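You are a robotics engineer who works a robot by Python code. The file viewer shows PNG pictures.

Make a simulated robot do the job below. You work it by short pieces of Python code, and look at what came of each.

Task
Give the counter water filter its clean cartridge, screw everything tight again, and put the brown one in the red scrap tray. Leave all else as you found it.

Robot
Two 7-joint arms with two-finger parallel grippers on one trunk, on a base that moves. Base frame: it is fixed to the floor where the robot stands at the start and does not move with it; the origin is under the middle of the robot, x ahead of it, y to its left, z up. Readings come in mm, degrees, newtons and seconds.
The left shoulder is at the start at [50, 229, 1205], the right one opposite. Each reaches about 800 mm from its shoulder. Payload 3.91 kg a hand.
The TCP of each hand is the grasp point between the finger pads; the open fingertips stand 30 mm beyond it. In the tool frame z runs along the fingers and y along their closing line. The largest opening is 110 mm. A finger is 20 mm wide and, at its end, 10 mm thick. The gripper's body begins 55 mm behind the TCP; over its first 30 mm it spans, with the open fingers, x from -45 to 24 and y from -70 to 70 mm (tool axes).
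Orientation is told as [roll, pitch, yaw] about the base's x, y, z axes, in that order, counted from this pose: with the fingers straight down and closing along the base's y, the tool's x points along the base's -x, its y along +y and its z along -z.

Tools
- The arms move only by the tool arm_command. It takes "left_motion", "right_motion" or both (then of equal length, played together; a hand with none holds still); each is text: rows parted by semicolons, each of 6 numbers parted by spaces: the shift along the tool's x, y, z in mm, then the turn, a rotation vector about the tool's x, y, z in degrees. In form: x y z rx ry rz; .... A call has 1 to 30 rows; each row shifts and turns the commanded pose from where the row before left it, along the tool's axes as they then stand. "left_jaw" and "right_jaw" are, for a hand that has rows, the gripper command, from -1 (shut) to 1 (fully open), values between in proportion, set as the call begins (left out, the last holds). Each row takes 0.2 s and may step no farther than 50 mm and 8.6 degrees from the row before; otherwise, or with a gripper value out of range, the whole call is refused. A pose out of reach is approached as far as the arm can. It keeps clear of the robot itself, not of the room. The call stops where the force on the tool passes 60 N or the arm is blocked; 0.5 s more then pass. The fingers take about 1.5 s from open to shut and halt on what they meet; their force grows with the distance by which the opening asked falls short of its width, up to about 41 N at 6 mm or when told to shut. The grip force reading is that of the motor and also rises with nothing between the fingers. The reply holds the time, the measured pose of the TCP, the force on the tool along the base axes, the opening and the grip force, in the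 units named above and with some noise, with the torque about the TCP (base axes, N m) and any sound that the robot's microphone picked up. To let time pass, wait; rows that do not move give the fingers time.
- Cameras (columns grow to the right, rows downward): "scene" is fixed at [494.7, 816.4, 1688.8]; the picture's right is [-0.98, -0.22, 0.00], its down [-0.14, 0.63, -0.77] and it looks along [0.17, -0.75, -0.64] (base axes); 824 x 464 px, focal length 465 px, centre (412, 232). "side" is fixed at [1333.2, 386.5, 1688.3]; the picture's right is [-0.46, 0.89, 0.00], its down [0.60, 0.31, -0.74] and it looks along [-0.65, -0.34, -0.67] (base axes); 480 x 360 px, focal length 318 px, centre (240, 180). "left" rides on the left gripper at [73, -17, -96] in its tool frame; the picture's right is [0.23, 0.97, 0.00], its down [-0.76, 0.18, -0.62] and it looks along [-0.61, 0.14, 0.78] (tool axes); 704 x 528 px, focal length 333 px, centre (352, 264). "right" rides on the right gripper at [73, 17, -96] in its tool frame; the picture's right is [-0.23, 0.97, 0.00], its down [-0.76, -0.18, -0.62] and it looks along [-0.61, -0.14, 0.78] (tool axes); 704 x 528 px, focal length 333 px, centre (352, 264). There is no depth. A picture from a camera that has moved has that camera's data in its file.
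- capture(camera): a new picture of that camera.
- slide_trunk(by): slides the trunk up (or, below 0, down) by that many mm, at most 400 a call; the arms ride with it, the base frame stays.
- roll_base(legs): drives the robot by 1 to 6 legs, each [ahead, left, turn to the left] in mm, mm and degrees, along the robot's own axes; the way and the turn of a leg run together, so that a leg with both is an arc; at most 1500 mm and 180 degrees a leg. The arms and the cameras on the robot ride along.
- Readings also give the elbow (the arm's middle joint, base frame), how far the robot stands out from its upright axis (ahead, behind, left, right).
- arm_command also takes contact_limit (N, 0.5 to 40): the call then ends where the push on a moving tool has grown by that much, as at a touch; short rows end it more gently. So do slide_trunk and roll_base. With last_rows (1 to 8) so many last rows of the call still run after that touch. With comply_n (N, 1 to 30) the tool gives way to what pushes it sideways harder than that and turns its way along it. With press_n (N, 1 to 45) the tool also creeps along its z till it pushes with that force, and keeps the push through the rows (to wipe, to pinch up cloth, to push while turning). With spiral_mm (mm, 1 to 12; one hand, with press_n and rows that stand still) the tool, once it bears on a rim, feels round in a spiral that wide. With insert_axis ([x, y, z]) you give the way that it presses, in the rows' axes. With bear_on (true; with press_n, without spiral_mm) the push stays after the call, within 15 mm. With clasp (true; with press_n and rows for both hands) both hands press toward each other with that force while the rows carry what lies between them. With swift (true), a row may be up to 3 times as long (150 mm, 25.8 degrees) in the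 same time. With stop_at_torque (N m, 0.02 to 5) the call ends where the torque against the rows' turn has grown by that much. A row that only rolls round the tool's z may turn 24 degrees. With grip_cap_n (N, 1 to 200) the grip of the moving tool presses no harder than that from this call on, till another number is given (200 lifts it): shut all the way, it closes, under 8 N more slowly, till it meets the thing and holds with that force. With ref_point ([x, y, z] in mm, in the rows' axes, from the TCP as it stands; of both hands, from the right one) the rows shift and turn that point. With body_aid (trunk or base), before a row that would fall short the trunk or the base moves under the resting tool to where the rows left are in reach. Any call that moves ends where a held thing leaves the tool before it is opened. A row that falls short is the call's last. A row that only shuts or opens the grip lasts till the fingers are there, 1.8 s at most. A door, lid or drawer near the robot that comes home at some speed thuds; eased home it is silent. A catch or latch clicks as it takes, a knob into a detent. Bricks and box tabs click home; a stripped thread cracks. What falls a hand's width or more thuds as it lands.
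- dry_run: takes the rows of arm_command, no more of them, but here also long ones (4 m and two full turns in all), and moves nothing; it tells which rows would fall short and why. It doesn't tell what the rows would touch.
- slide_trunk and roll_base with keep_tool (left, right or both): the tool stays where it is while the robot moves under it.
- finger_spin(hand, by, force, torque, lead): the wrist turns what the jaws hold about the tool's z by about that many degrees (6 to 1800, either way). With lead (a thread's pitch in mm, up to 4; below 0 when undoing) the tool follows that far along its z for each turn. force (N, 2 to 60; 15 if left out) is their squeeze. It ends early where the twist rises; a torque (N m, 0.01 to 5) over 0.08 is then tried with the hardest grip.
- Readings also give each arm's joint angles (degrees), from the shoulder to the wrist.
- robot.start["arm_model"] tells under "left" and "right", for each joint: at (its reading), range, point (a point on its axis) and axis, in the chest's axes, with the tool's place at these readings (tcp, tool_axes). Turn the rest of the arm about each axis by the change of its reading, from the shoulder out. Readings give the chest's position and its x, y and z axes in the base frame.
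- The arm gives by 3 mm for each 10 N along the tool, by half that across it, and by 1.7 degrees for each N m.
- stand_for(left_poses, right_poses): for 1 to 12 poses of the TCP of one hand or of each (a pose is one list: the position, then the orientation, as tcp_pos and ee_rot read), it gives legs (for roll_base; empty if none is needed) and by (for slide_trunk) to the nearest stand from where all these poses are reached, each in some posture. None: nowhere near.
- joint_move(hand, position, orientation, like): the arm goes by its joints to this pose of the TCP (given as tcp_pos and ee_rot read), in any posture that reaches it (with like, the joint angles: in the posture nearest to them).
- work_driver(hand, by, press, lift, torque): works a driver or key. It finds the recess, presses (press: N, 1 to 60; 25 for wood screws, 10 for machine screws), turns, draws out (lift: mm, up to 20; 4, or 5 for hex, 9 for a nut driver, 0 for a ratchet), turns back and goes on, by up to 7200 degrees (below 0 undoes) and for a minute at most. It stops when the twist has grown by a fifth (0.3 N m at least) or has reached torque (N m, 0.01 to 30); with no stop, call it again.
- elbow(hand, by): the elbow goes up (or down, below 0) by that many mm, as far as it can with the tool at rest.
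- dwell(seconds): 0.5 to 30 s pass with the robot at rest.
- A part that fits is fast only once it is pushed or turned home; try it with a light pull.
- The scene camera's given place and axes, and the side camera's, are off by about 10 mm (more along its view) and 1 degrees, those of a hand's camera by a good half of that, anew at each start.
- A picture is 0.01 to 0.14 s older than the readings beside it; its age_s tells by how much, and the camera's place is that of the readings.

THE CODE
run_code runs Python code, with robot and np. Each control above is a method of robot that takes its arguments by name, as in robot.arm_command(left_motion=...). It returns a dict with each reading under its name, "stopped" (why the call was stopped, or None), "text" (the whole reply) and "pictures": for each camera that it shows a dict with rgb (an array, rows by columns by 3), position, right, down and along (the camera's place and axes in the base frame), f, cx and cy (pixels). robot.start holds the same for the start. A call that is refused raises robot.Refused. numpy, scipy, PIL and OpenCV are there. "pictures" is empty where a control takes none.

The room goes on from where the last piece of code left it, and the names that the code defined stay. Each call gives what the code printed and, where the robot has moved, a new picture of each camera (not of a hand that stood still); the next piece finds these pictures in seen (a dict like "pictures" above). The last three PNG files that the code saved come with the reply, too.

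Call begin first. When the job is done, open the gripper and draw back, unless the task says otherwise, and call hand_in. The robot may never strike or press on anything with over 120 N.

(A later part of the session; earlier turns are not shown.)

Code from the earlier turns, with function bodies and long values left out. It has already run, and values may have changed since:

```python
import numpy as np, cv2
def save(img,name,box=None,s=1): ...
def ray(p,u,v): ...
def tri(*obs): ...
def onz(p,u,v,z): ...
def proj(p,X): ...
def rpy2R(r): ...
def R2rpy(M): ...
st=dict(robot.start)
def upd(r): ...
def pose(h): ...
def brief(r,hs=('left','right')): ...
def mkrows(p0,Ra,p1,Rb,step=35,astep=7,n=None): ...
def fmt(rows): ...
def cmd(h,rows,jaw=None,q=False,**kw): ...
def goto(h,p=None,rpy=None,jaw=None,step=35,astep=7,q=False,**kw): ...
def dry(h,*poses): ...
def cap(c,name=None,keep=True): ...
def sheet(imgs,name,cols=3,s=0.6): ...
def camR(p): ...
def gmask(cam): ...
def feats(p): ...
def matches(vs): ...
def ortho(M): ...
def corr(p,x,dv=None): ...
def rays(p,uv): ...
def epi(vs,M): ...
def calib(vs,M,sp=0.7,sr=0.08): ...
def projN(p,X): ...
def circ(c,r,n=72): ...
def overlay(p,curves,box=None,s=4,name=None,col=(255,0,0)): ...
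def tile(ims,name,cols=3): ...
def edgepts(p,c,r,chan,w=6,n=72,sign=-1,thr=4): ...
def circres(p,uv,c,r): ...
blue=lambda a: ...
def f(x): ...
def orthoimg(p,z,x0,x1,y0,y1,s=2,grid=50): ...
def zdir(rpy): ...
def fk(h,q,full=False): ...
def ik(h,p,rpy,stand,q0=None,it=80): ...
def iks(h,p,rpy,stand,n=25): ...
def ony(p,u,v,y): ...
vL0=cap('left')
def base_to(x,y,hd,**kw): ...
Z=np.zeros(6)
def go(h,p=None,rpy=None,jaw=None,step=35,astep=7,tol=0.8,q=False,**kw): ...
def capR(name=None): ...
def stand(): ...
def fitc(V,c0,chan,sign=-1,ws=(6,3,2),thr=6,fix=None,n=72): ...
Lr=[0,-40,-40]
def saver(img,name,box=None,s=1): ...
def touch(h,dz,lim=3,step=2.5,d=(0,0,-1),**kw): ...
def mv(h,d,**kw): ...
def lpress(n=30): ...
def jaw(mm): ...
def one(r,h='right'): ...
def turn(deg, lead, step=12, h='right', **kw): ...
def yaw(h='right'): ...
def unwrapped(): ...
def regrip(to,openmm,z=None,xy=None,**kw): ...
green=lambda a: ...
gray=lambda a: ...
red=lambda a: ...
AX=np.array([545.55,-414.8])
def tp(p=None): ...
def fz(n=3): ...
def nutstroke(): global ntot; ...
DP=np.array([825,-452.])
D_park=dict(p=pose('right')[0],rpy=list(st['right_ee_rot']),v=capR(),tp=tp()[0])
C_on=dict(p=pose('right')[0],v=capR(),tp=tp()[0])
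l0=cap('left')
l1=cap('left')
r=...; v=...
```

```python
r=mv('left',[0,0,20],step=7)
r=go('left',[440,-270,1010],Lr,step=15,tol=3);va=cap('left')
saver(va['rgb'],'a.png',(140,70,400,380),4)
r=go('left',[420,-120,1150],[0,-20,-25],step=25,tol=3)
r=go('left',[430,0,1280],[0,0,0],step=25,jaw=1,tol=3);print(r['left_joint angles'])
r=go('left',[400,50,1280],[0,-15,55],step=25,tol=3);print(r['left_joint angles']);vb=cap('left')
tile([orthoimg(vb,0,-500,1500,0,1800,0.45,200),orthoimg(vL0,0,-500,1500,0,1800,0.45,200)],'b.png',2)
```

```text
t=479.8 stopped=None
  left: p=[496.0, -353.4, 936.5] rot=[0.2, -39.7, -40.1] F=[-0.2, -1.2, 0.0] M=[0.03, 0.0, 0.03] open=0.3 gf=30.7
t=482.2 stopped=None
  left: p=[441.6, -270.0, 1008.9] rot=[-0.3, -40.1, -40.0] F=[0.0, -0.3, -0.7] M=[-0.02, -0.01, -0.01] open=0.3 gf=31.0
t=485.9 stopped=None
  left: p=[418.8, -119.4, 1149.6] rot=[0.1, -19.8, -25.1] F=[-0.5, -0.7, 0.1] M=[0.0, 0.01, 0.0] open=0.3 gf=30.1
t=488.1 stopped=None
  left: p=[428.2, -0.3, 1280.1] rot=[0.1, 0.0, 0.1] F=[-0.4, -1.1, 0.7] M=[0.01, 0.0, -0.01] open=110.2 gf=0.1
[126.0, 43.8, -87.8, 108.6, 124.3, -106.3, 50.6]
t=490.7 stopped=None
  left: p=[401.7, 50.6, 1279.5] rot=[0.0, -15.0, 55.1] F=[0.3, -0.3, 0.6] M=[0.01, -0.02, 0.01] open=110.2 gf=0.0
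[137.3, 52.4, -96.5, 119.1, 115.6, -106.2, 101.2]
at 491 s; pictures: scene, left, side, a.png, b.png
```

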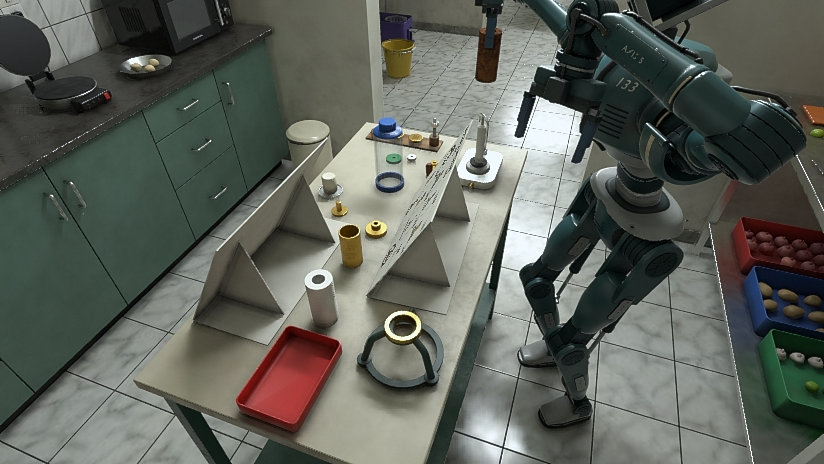

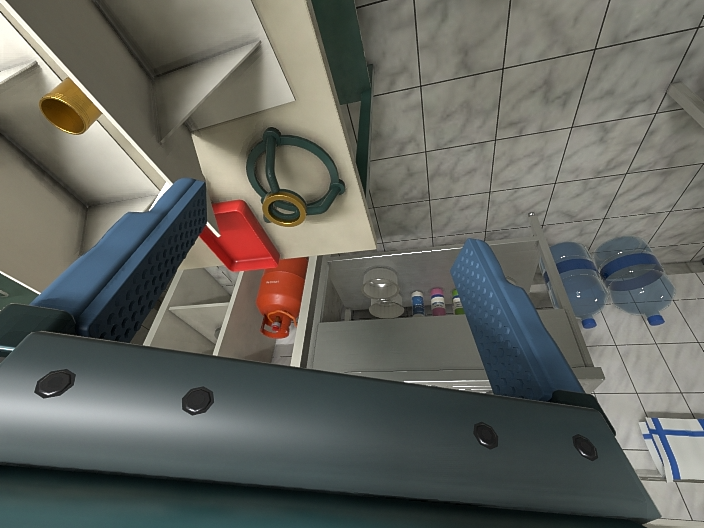

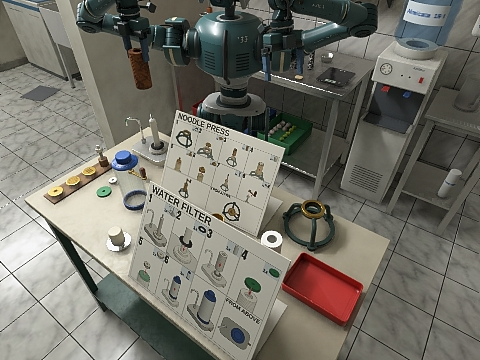

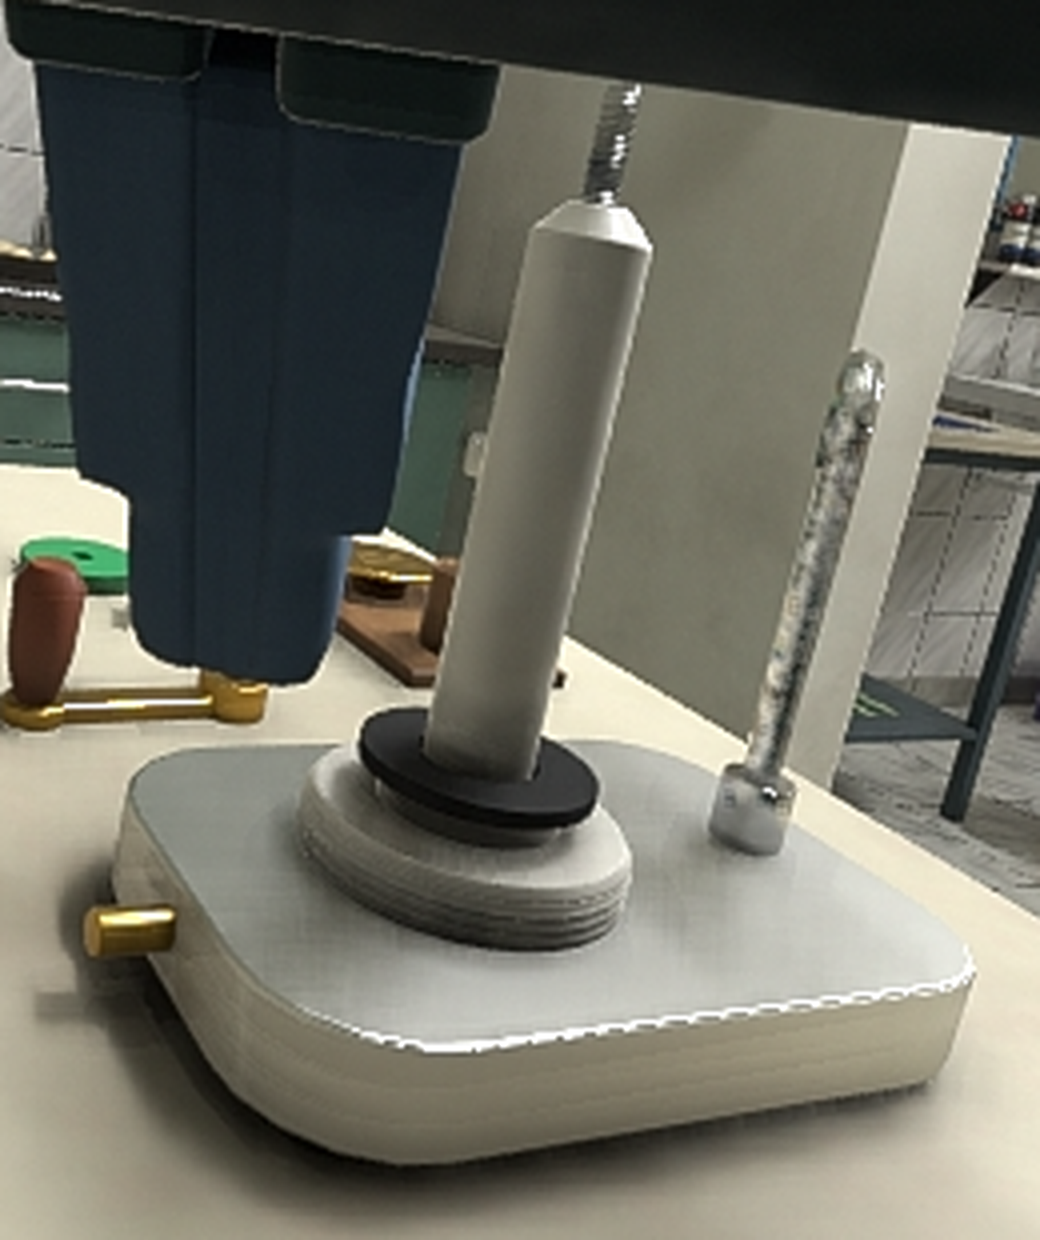

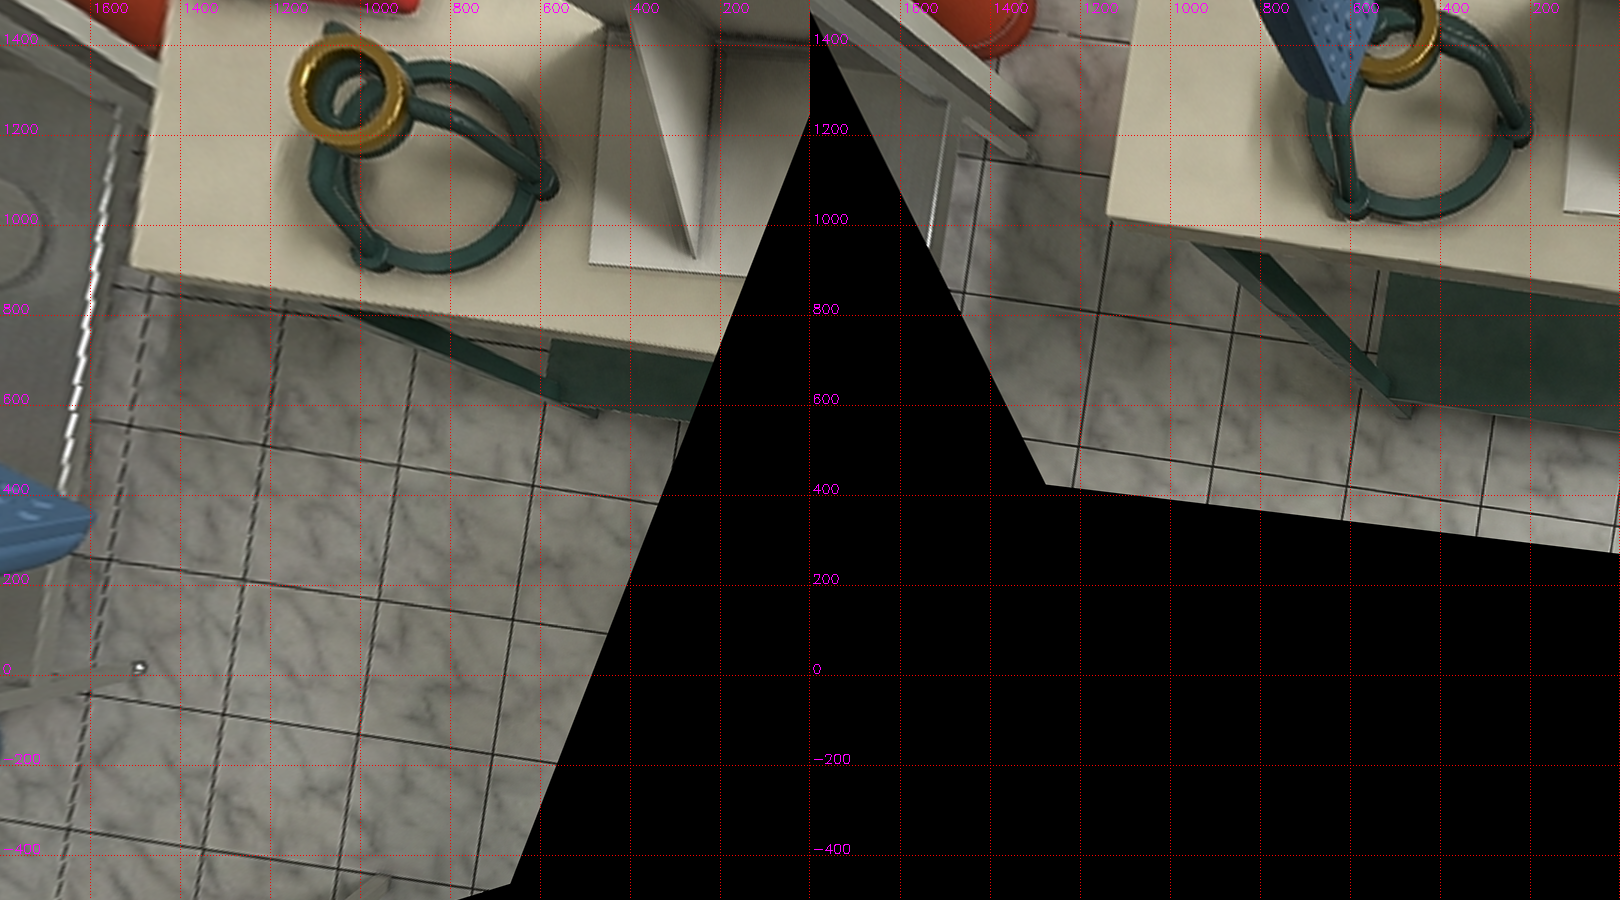

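```python
for q in ([840,350,1200],[840,350,990],[825,210,990],[825,210,1200],[700,300,1300]): print(q,ik('right',q,[0,0,0],(215,400,20,1256)))
r=go('left',[400,60,1300],[0,0,20],step=25,tol=3,q=True)
r=base_to(95,-277,st['robot x, y, heading'][2])
r=base_to(125,400,20)
if not r['stopped']: r=base_to(210,400,20)
brief(r);print(r['chest position'])
```

```text
[840, 350, 1200] (0.0, array([108.,  35., -98.,  64., 102., -99.,  49.]), array([ 633.,  138., 1337.]))
[840, 350, 990] (0.0, array([  90.,   36., -104.,   69.,   95.,  -76.,   52.]), array([ 643.,  133., 1249.]))
[825, 210, 990] (0.1, array([  92.,   58., -107.,   81.,   94.,  -75.,   43.]), array([ 598.,   28., 1256.]))
[825, 210, 1200] (0.0, array([ 111.,   56.,  -98.,   77.,   99., -102.,   41.]), array([ 592.,   32., 1323.]))
[700, 300, 1300] (0.0, array([ 123.,   51.,  -92.,   95.,  114., -112.,   69.]), array([ 584.,   49., 1372.]))
base None [97.8, -277.2, 19.6]
base None [116.3, 405.9, 20.4]
base None [211.7, 400.0, 20.5]
t=500.8 stopped=None
  left: p=[456.9, 738.3, 1300.1] rot=[0.1, 0.2, 20.7] F=[0.6, 0.5, 0.6] M=[0.03, 0.07, 0.01] open=110.2 gf=0.2
  right: p=[611.4, 265.3, 1297.6] rot=[-0.2, 0.5, 0.7] F=[0.6, 0.2, -0.3] M=[-0.01, 0.05, 0.01] open=57.3 gf=23.8
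[213.7, 398.9, 1237.0]
at 501 s; pictures: scene, right, left, side
```

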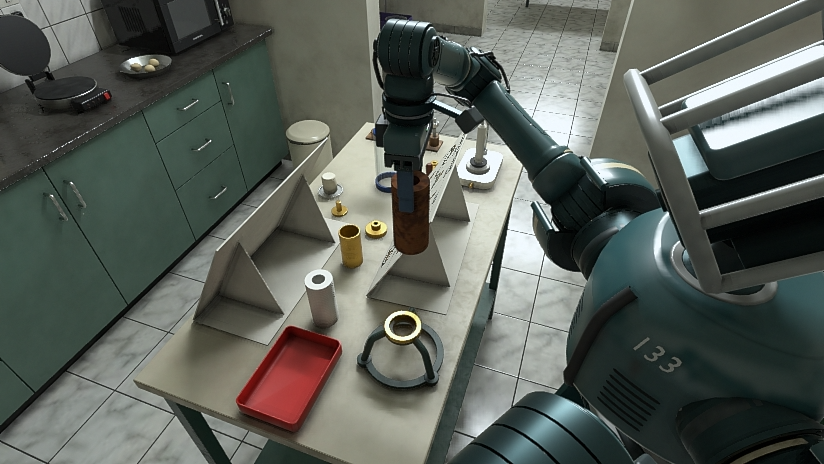

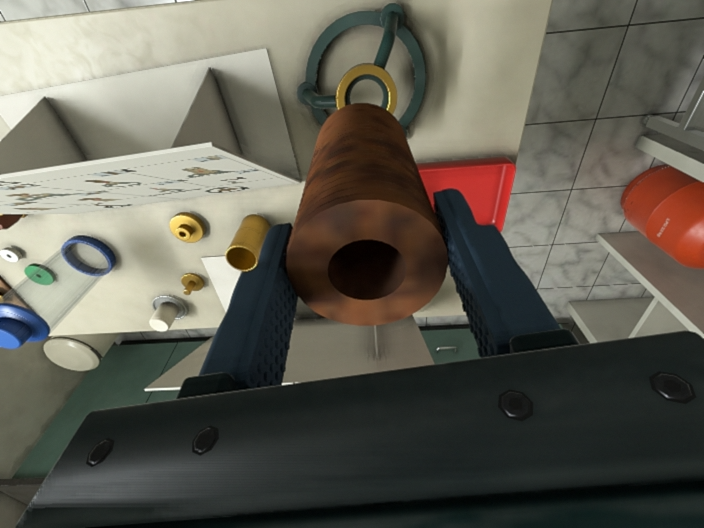

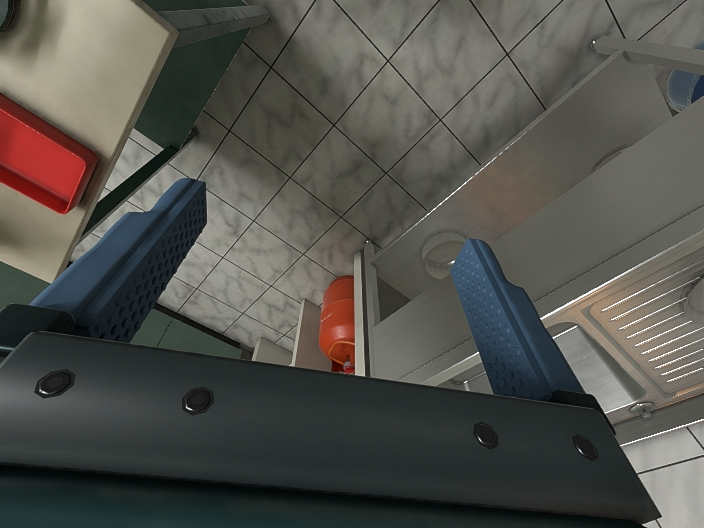

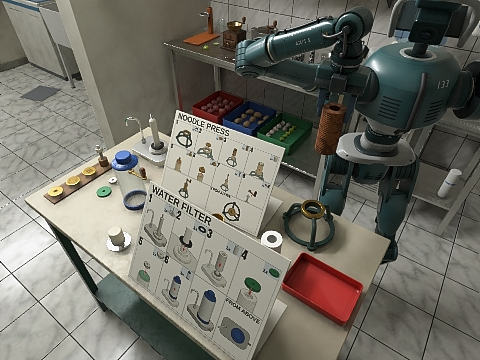

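```python
r=upd(robot.slide_trunk(by=30));print(r['chest position'])
r=go('right',[740,290,1250],[0,0,0],step=20,tol=3);va=capR()
r=go('right',[780,400,1180],[0,0,0],step=20,tol=3);vb=capR();print(r['right_elbow'],r['chest position'])
tile([orthoimg(v,893,560,1060,100,560,1.6,50) for v in(va,vb)],'a.png',2)
```

```text
[210.3, 399.5, 1266.3]
t=506.0 stopped=None
  right: p=[738.8, 289.0, 1249.6] rot=[0.3, 0.2, -0.3] F=[-0.9, 0.3, -1.6] M=[-0.02, 0.0, -0.02] open=57.3 gf=24.4
t=509.5 stopped=None
  right: p=[780.6, 399.4, 1178.9] rot=[-0.4, 0.2, -0.2] F=[-0.5, -0.1, -0.2] M=[-0.01, -0.01, 0.0] open=57.3 gf=23.4
[629.0, 145.0, 1356.4] [210.9, 399.2, 1266.9]
at 510 s; pictures: scene, right, left, side, a.png
```

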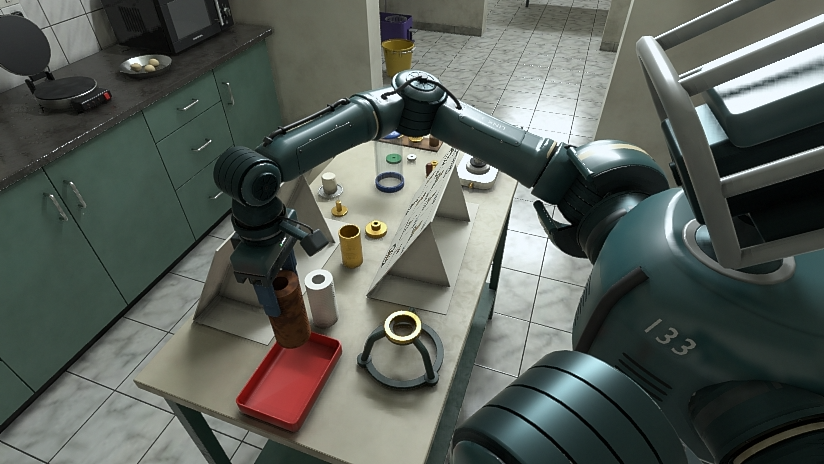

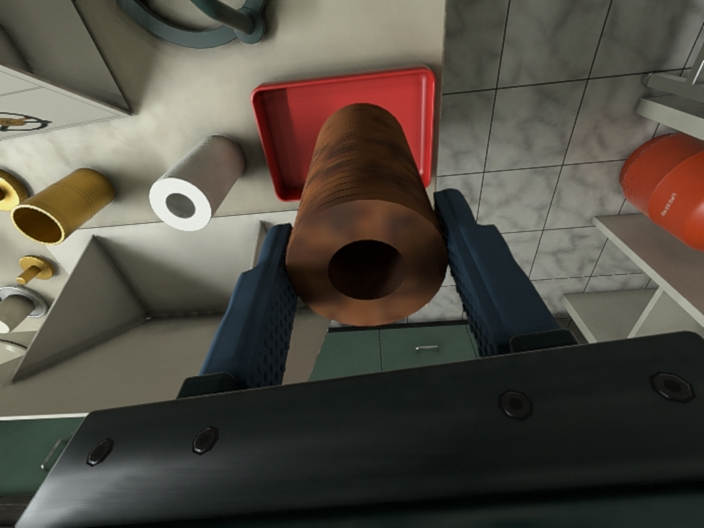

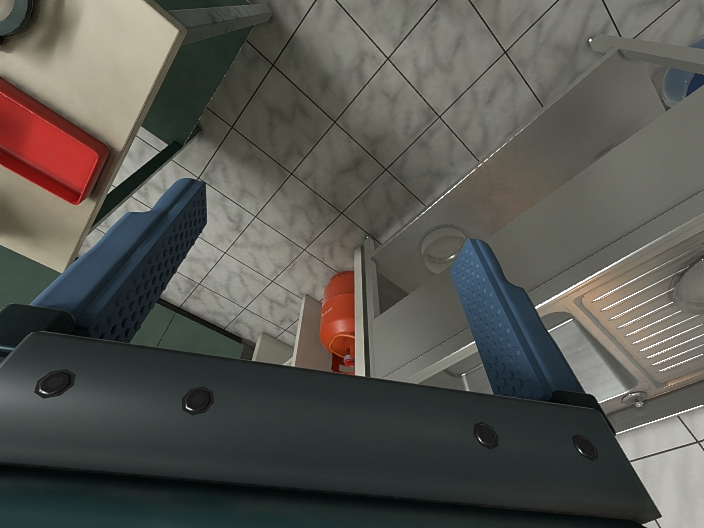

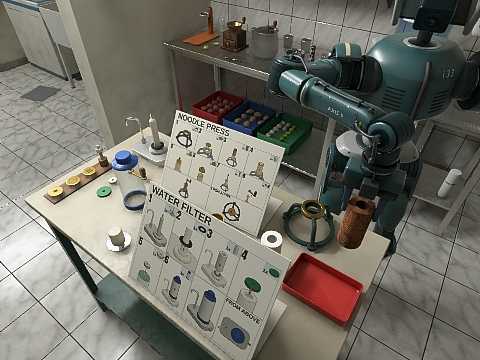

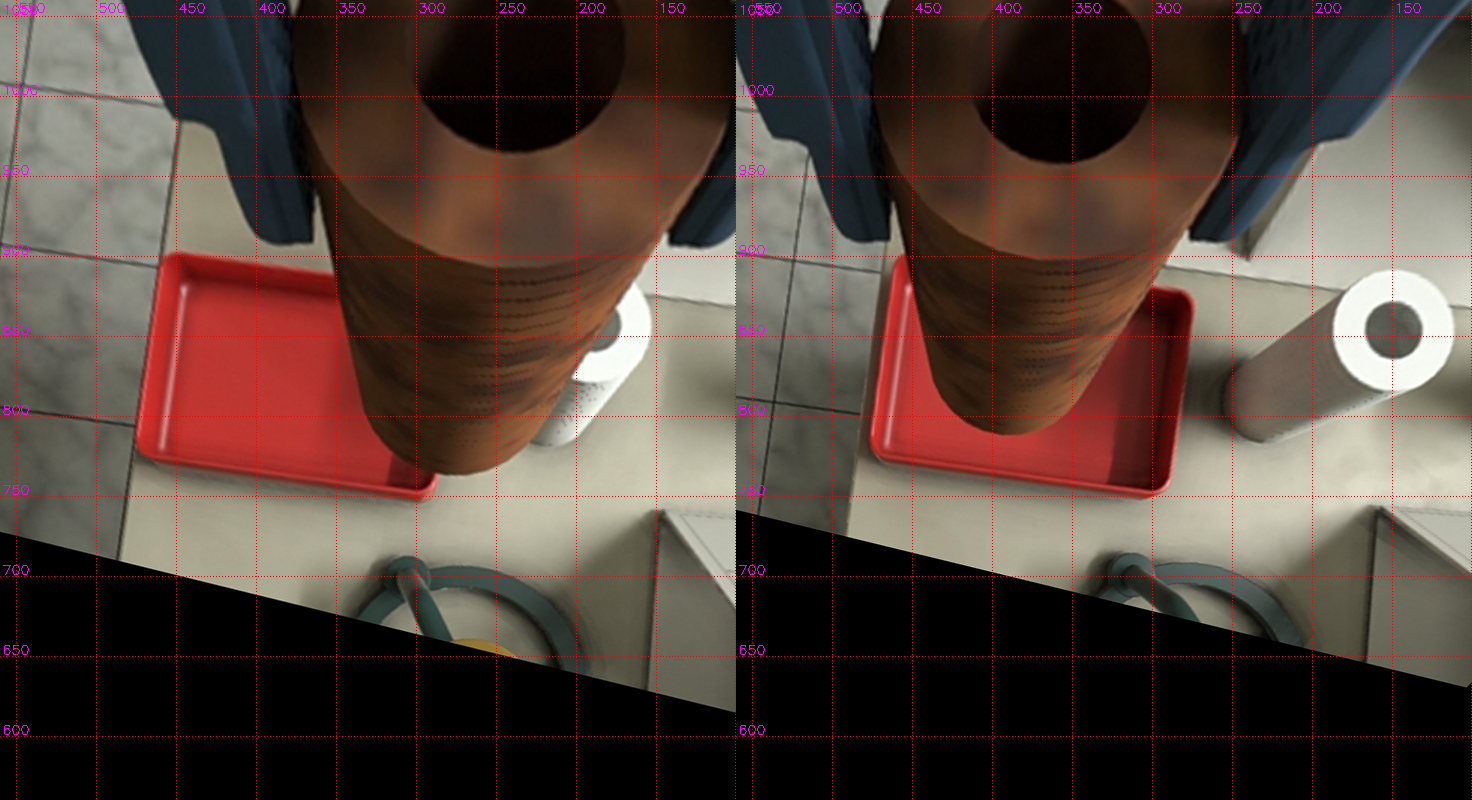

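```python
TP=np.array([826,380.])
r=go('right',[*TP,1100],[0,0,0],step=15,tol=2)
r=go('right',[*TP,1008],[0,0,0],step=8,contact_limit=4)
if not r['stopped']: r=touch('right',28,3,1.2)
r=upd(robot.dwell(seconds=0.6));print(r['right_mean force'],r['right_tcp_pos'],r['right_elbow'])
```

```text
t=512.9 stopped=None
  right: p=[825.3, 379.9, 1101.7] rot=[-0.2, 0.3, 0.0] F=[0.1, -0.3, -0.7] M=[0.01, -0.04, -0.03] open=57.3 gf=24.0
t=518.7 stopped=None
  right: p=[826.6, 380.1, 1008.8] rot=[-0.1, 0.4, -0.1] F=[0.4, 0.4, -1.2] M=[0.03, 0.0, -0.02] open=57.3 gf=23.3
t=523.0 stopped=stopped in row 19 (right hand): the force on the tool changed by as much as was asked; the commanded pose now lies on the row's line, as far along as the tool got
  right: p=[826.1, 381.2, 989.2] rot=[-0.2, 0.4, -0.1] F=[0.3, -0.4, -0.2] M=[0.01, 0.03, 0.04] open=57.3 gf=24.1
[-0.03, 0.31, -0.26] [827.2, 379.8, 989.9] [644.0, 159.9, 1266.8]
at 524 s; pictures: scene, right, side
```

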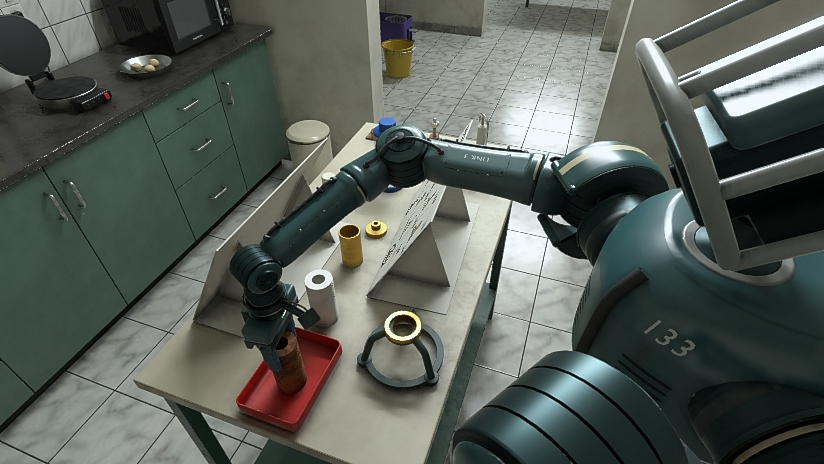

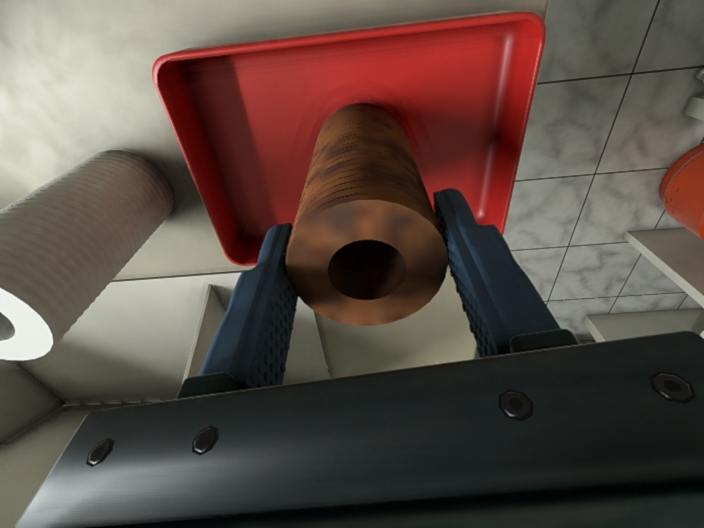

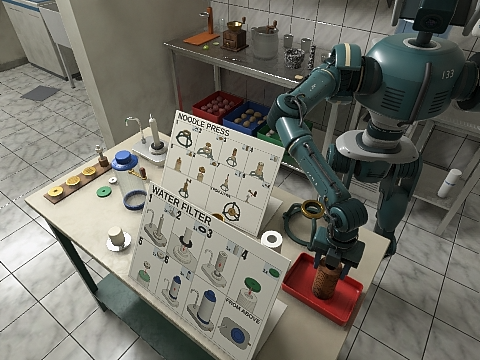

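```python
r=cmd('right',[Z],jaw=jaw(80),q=True)
r=go('right',[*TP,1085],[0,0,0],step=10,contact_limit=4,tol=2)
r=go('right',[800,280,1090],[0,0,0],step=15,tol=2);va=capR()
r=go('right',[770,215,1085],[0,0,0],step=15,tol=2);vb=capR()
r=go('right',[816,215,1060],[0,0,0],step=15,tol=2);vc=capR();print(r['right_elbow'])
W0=[816,215,988,28.3]
tile([overlay(v,[circ(W0[:3],W0[3]),circ(W0[:3],14)],s=3) for v in(va,vb,vc)],'a.png',3)
```

```text
t=528.8 stopped=None
  right: p=[825.6, 380.4, 1083.6] rot=[0.0, -0.2, -0.2] F=[-0.6, 0.6, -1.0] M=[-0.01, 0.01, -0.02] open=80.1 gf=0.0
t=530.8 stopped=None
  right: p=[800.2, 278.9, 1091.2] rot=[0.1, 0.3, 0.1] F=[-0.6, -0.6, 0.0] M=[-0.05, -0.02, -0.02] open=80.1 gf=0.1
t=532.3 stopped=None
  right: p=[770.0, 216.2, 1085.0] rot=[0.1, 0.2, 0.1] F=[0.3, 0.1, 0.3] M=[0.02, -0.03, 0.0] open=80.1 gf=0.0
t=534.2 stopped=None
  right: p=[816.7, 214.7, 1058.9] rot=[0.0, 0.2, 0.0] F=[0.9, -0.5, -0.6] M=[0.03, 0.01, 0.01] open=80.1 gf=0.2
[592.7, 20.7, 1288.4]
at 534 s; pictures: scene, right, side, a.png
```

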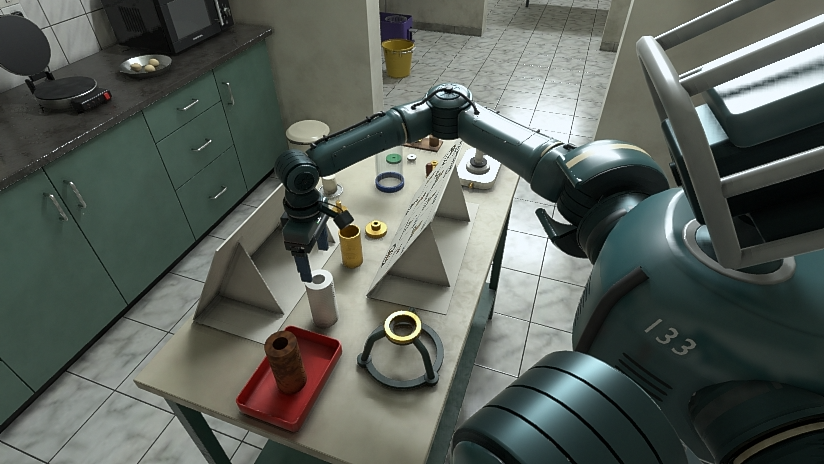

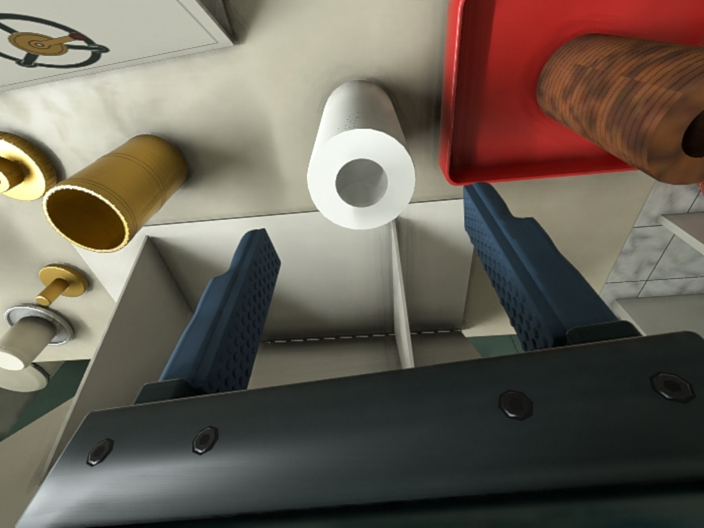

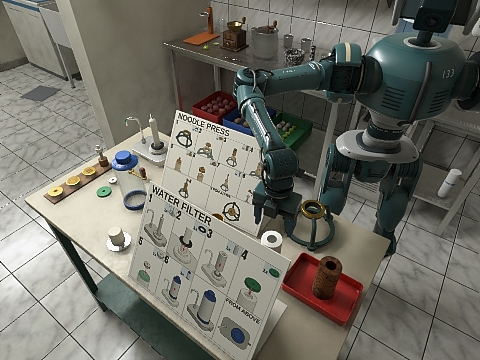

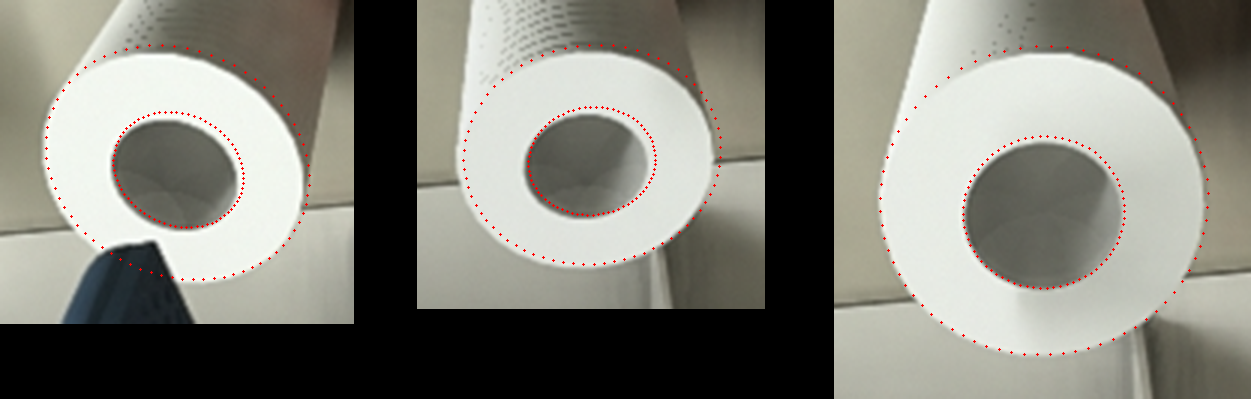

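```python
w1=fitc([va,vb,vc],[816.7,214.3,988,13.6],gray,sign=1,ws=(3,2,2),thr=8)
w2=fitc([va,vb,vc],[816.7,214.3,988,28],gray,sign=-1,ws=(3,2,2),thr=8)
W=w1[:2]
r=cmd('right',[Z],jaw=jaw(74),q=True)
r=go('right',[*W,987],[0,0,0],step=6,tol=0.6,contact_limit=4);print(tp()[0])
if not r['stopped']:
    r=cmd('right',[Z],jaw=-1,q=True,grip_cap_n=25);r=cmd('right',[Z]*3,q=True);one(r)
    W_g=dict(p=pose('right')[0],tp=tp()[0]);print(W_g)
    r=go('right',[*W,1060],[0,0,0],step=8,tol=2);v=capR()
```

```text
fit [817.13 213.46 987.76  13.59] med 0.07 [72, 72, 44]
fit [816.87 213.53 988.13  28.09] med 0.15 [64, 65, 49]
t=539.8 stopped=None
  right: p=[818.3, 212.3, 986.1] rot=[0.0, -0.2, -0.1] F=[0.9, 0.8, 0.6] M=[-0.01, 0.02, -0.01] open=74.7 gf=0.1
[817.70489815 212.05641918 985.63930869]
p=[818.2, 212.5, 986.1] rot=[0.0, -0.2, -0.1] F=[-0.5, 0.0, 0.1] M=[0.01, 0.02, -0.03] o=56.0 LF=[0.0, -0.7, 1.0]   []
{'p': array([818.2, 212.5, 986.1]), 'tp': array([817.6162066 , 212.24654395, 985.64969666])}
t=544.6 stopped=None
  right: p=[815.8, 214.5, 1059.8] rot=[0.0, 0.2, -0.1] F=[-0.1, -0.9, -1.1] M=[-0.03, 0.02, 0.01] open=56.0 gf=24.0
at 545 s; pictures: scene, right, side
```

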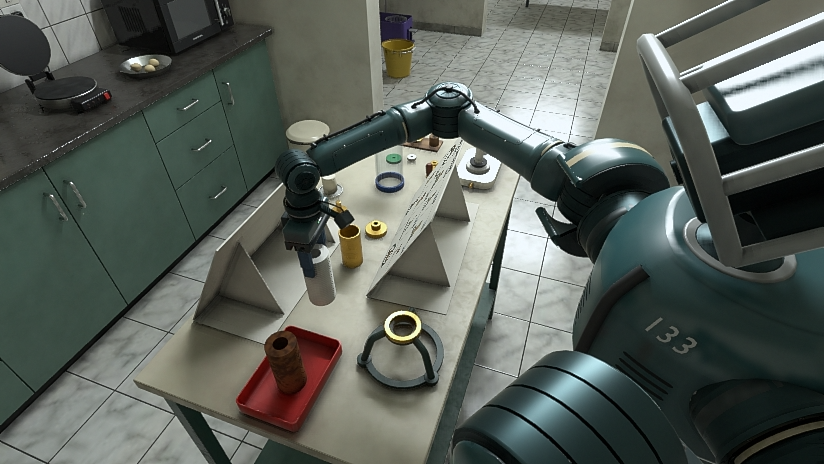

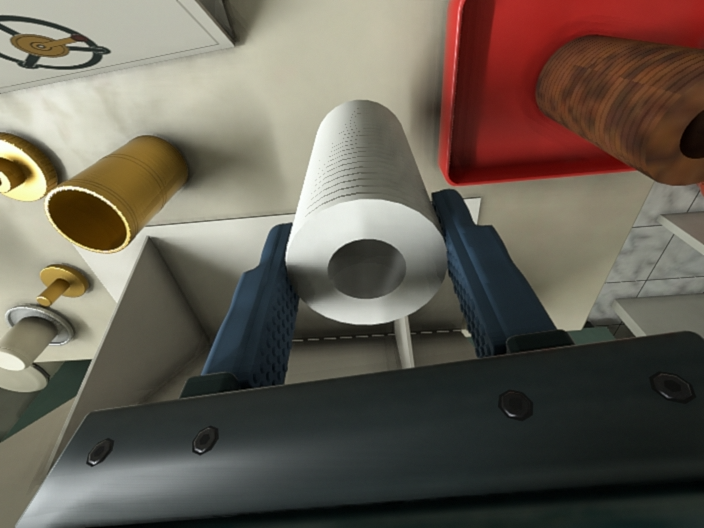

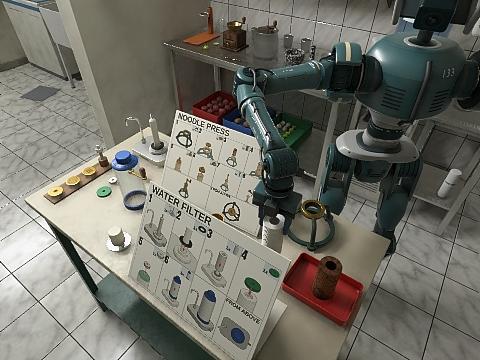

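```python
r=go('right',[800,235,1220],[0,0,0],step=15,tol=3)
r=go('right',[740,265,1310],[0,0,0],step=20,tol=3)
r=go('right',[611,265,1310],[0,0,0],step=20,tol=3)
if not r['stopped'] and pose('right')[0][2]>1300:
    r=base_to(118,400,20)
    r=base_to(92,-277,20)
    if not r['stopped']: r=base_to(146,-277,20)
brief(r);print(r['chest position'])
```

```text
t=547.2 stopped=None
  right: p=[798.7, 234.6, 1220.9] rot=[0.0, 0.2, -0.1] F=[-0.6, 0.6, -0.5] M=[0.03, 0.0, 0.02] open=56.0 gf=23.8
t=549.6 stopped=None
  right: p=[740.8, 265.1, 1310.5] rot=[0.1, -0.1, -0.1] F=[0.2, -0.9, -0.5] M=[-0.02, 0.03, -0.03] open=56.0 gf=24.0
t=551.6 stopped=None
  right: p=[610.6, 266.2, 1308.7] rot=[0.0, 0.1, 0.0] F=[0.6, 0.2, -0.6] M=[0.01, 0.0, 0.03] open=56.0 gf=23.7
base None [115.6, 399.8, 20.7]
base None [85.8, -279.8, 20.7]
base None [147.2, -282.1, 20.8]
t=560.5 stopped=None
  left: p=[388.2, 64.6, 1331.0] rot=[0.1, -0.1, 20.8] F=[0.4, -0.4, 0.1] M=[0.02, -0.03, -0.02] open=110.2 gf=0.0
  right: p=[547.6, -408.6, 1311.3] rot=[0.0, 0.0, 0.1] F=[0.3, 1.0, -1.1] M=[0.02, -0.01, 0.01] open=56.0 gf=23.1
[147.0, -277.3, 1265.7]
at 561 s; pictures: scene, right, left, side
```

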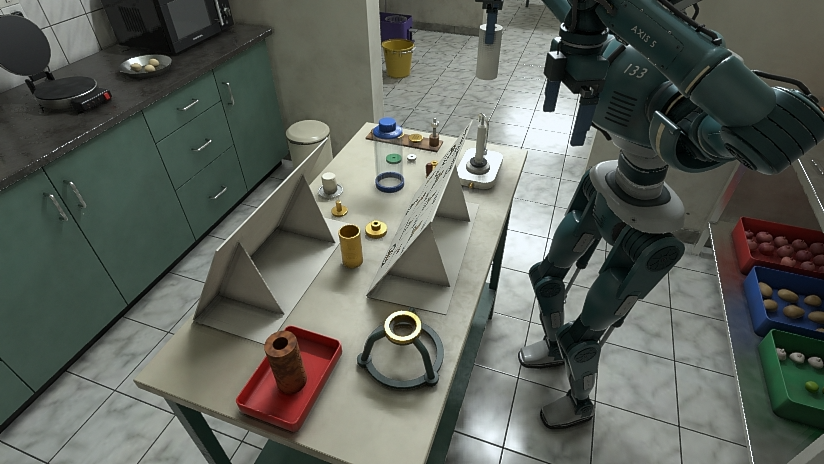

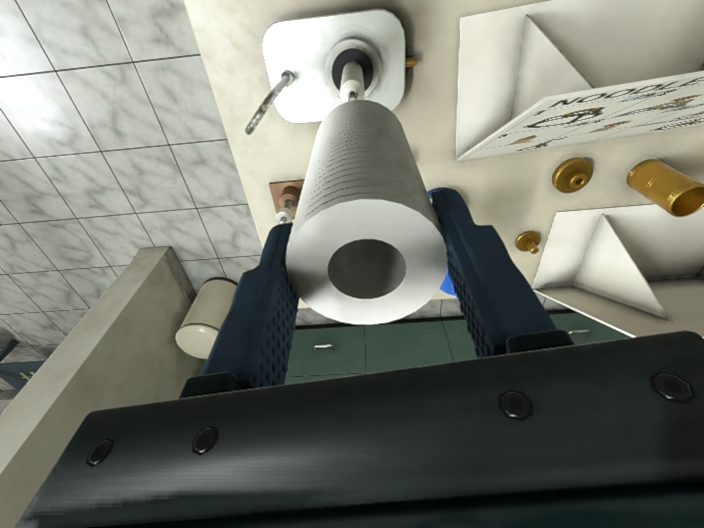

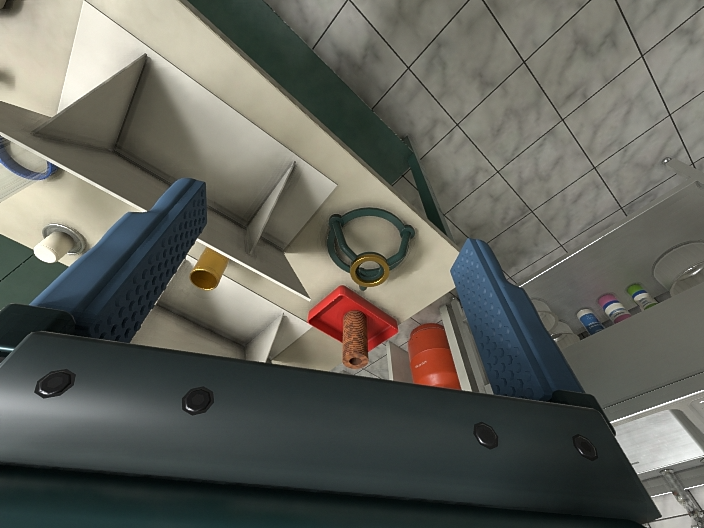

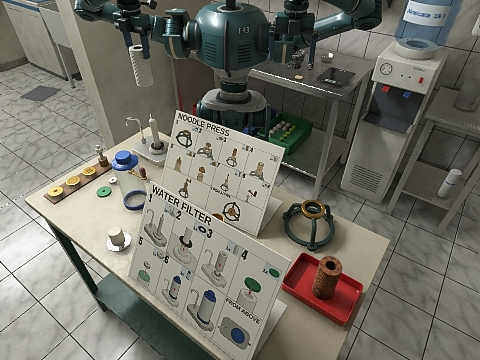

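```python
r=go('left',[430,0,1280],[0,0,0],step=25,tol=3,q=True)
r=go('left',[420,-120,1150],[0,-20,-25],step=25,tol=3,q=True)
r=go('left',[445,-275,1085],Lr,step=20,tol=2)
r=go('right',[590,-440,1230],[0,0,0],step=15,tol=2);va=capR()
r=go('right',[*AX,1198],[0,0,0],step=12,tol=0.6);vb=capR();print(tp()[0])
l=cap('left');saver(l['rgb'],'a.png',(140,30,400,380),4)
overlay(va,[circ([*AX,1063],3,16),circ([*AX,1034],12),circ([*AX,912],26),circ([*AX,900],35)],s=6,name='b.png');
```

```text
t=566.9 stopped=None
  left: p=[444.7, -274.4, 1084.5] rot=[-0.3, -40.0, -39.9] F=[0.1, -0.5, 0.5] M=[-0.02, 0.03, -0.01] open=110.2 gf=0.1
t=568.8 stopped=None
  right: p=[590.0, -440.6, 1230.4] rot=[0.0, 0.0, 0.1] F=[0.6, 0.9, 0.3] M=[-0.02, -0.01, 0.04] open=56.0 gf=24.3
t=571.9 stopped=None
  right: p=[545.9, -413.9, 1198.5] rot=[0.0, 0.0, -0.4] F=[0.3, -0.3, -0.8] M=[-0.02, -0.01, 0.0] open=56.0 gf=24.2
[ 546.27347077 -414.07154275 1197.83914323]
at 572 s; pictures: scene, right, left, side, a.png, b.png
```

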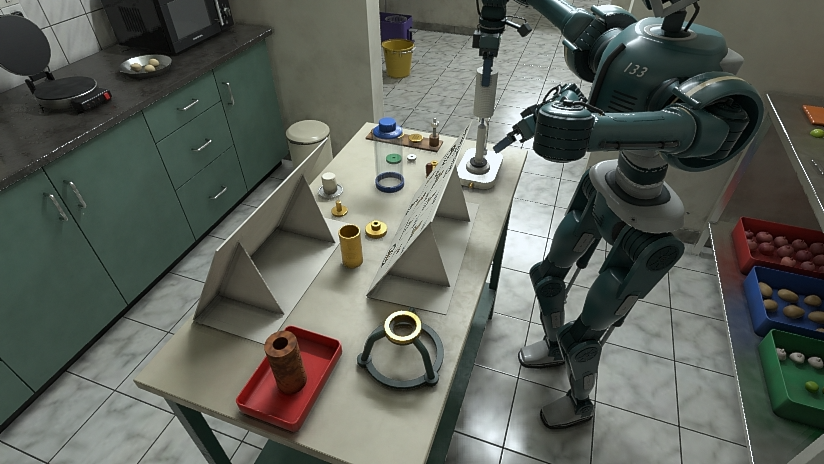

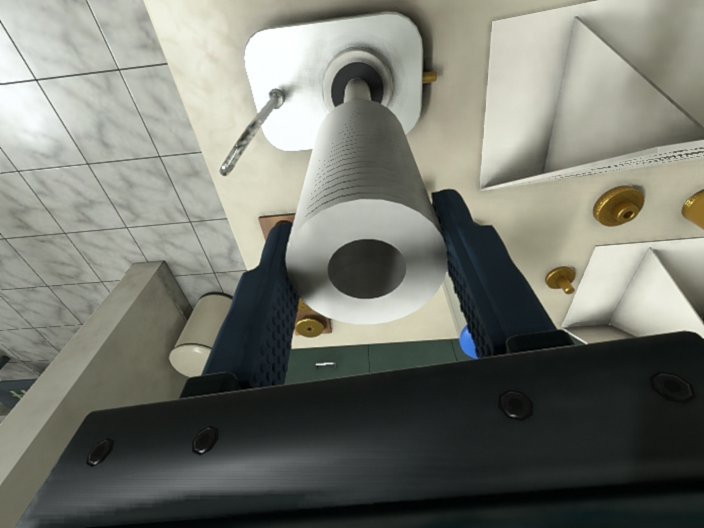

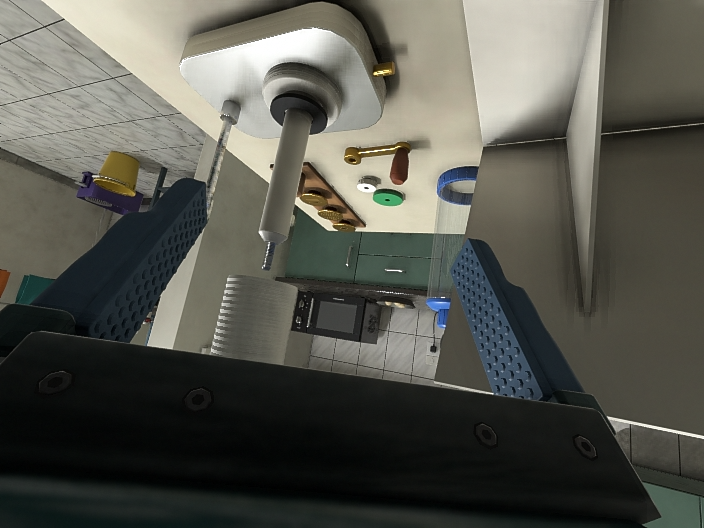

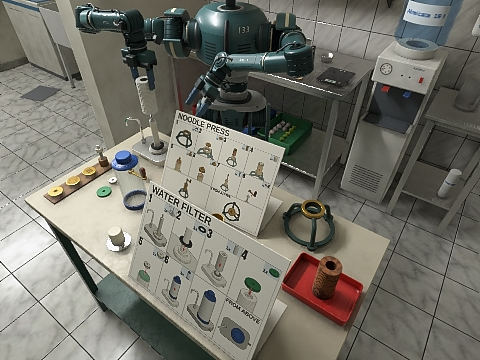

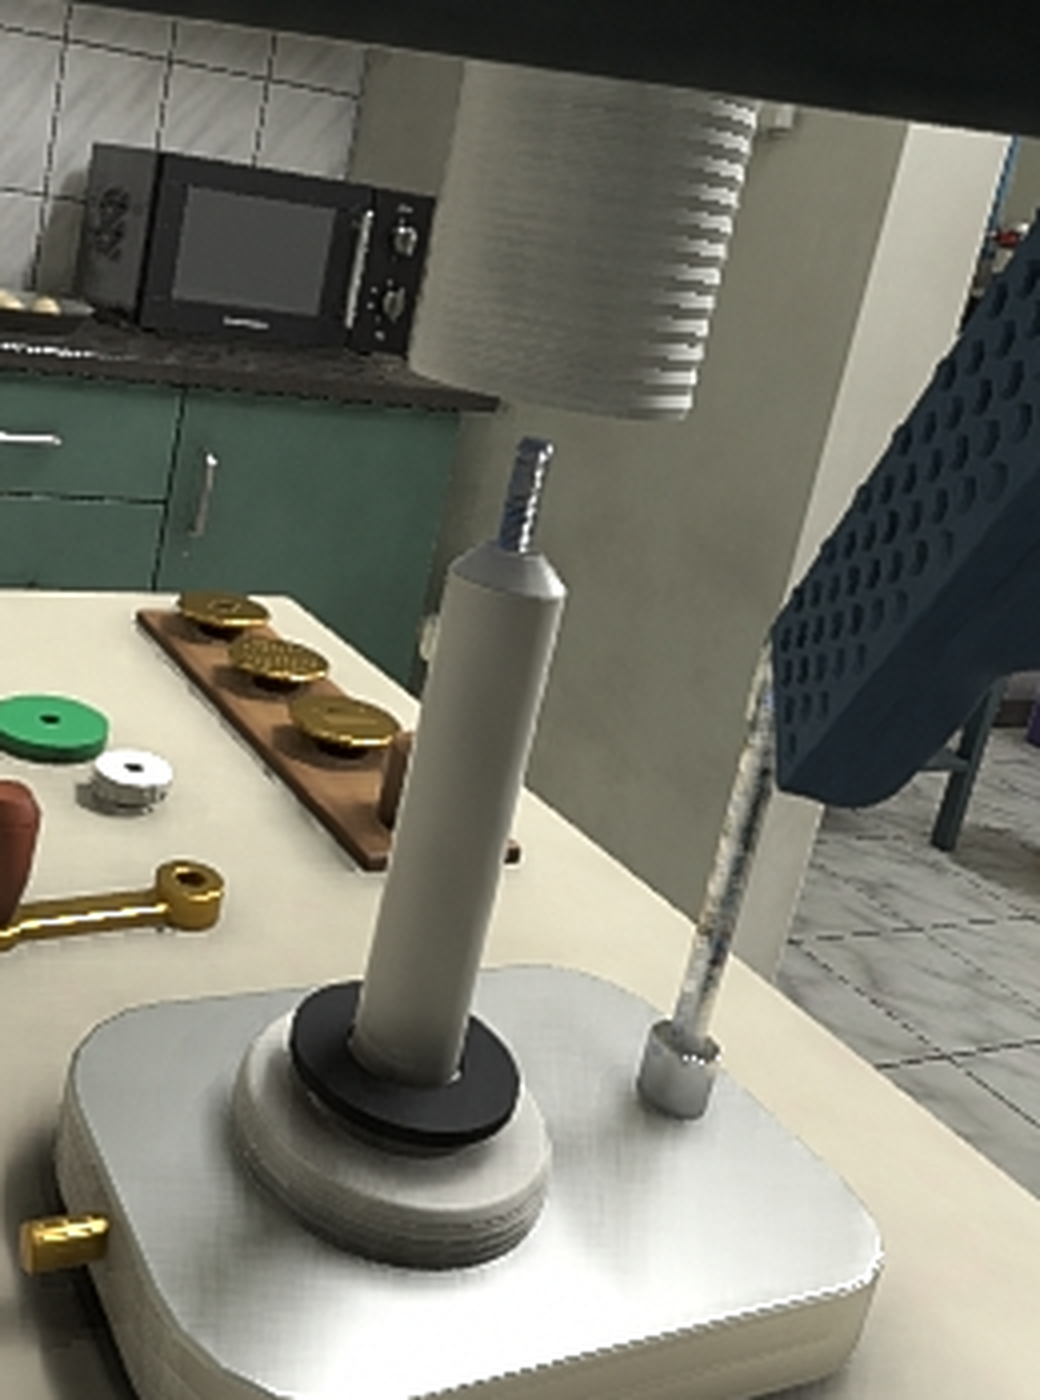

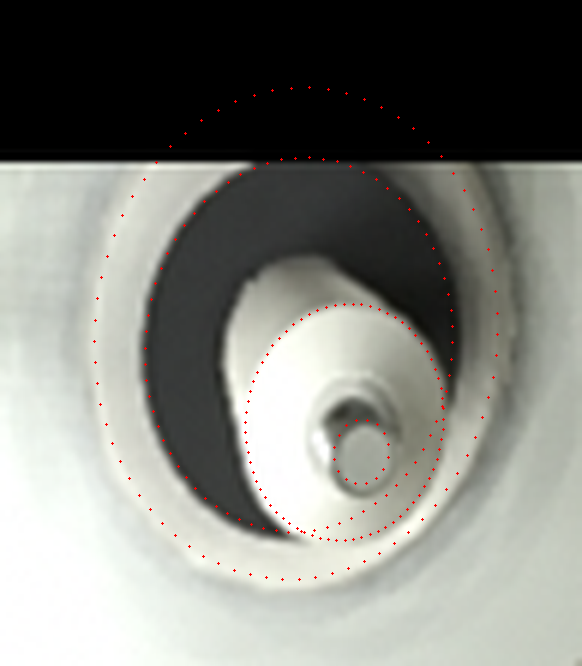

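```python
r=go('right',[*AX,1150],[0,0,0],step=4,tol=0.8,contact_limit=4)
if not r['stopped']: r=go('right',[*AX,1100],[0,0,0],step=5,tol=0.8,contact_limit=4)
if not r['stopped']: r=go('right',[*AX,1050],[0,0,0],step=5,tol=0.8,contact_limit=4)
if not r['stopped']: r=touch('right',18,4,1.0)
print(tp()[0]);l=cap('left');saver(l['rgb'],'a.png',(140,30,400,380),4);
```

```text
t=575.9 stopped=None
  right: p=[545.9, -414.8, 1149.9] rot=[0.0, 0.0, 0.1] F=[0.1, 0.5, -0.9] M=[0.0, 0.06, -0.03] open=56.0 gf=23.3
t=580.4 stopped=None
  right: p=[546.0, -415.3, 1099.2] rot=[0.0, 0.1, -0.3] F=[1.0, 0.1, 0.0] M=[0.0, 0.02, -0.02] open=56.0 gf=23.7
t=584.6 stopped=None
  right: p=[546.8, -414.5, 1050.2] rot=[0.0, -0.1, 0.1] F=[0.5, 0.2, 0.3] M=[-0.01, 0.0, 0.01] open=56.0 gf=24.0
t=588.0 stopped=stopped in row 15 (right hand): the force on the tool changed by as much as was asked; the commanded pose now lies on the row's line, as far along as the tool got
  right: p=[545.4, -415.7, 1040.2] rot=[0.0, 0.0, -0.3] F=[0.4, -0.2, 1.3] M=[-0.01, -0.05, -0.01] open=56.0 gf=23.7
[ 545.6179107  -415.85818464 1038.55788148]
at 588 s; pictures: scene, right, side, a.png
```

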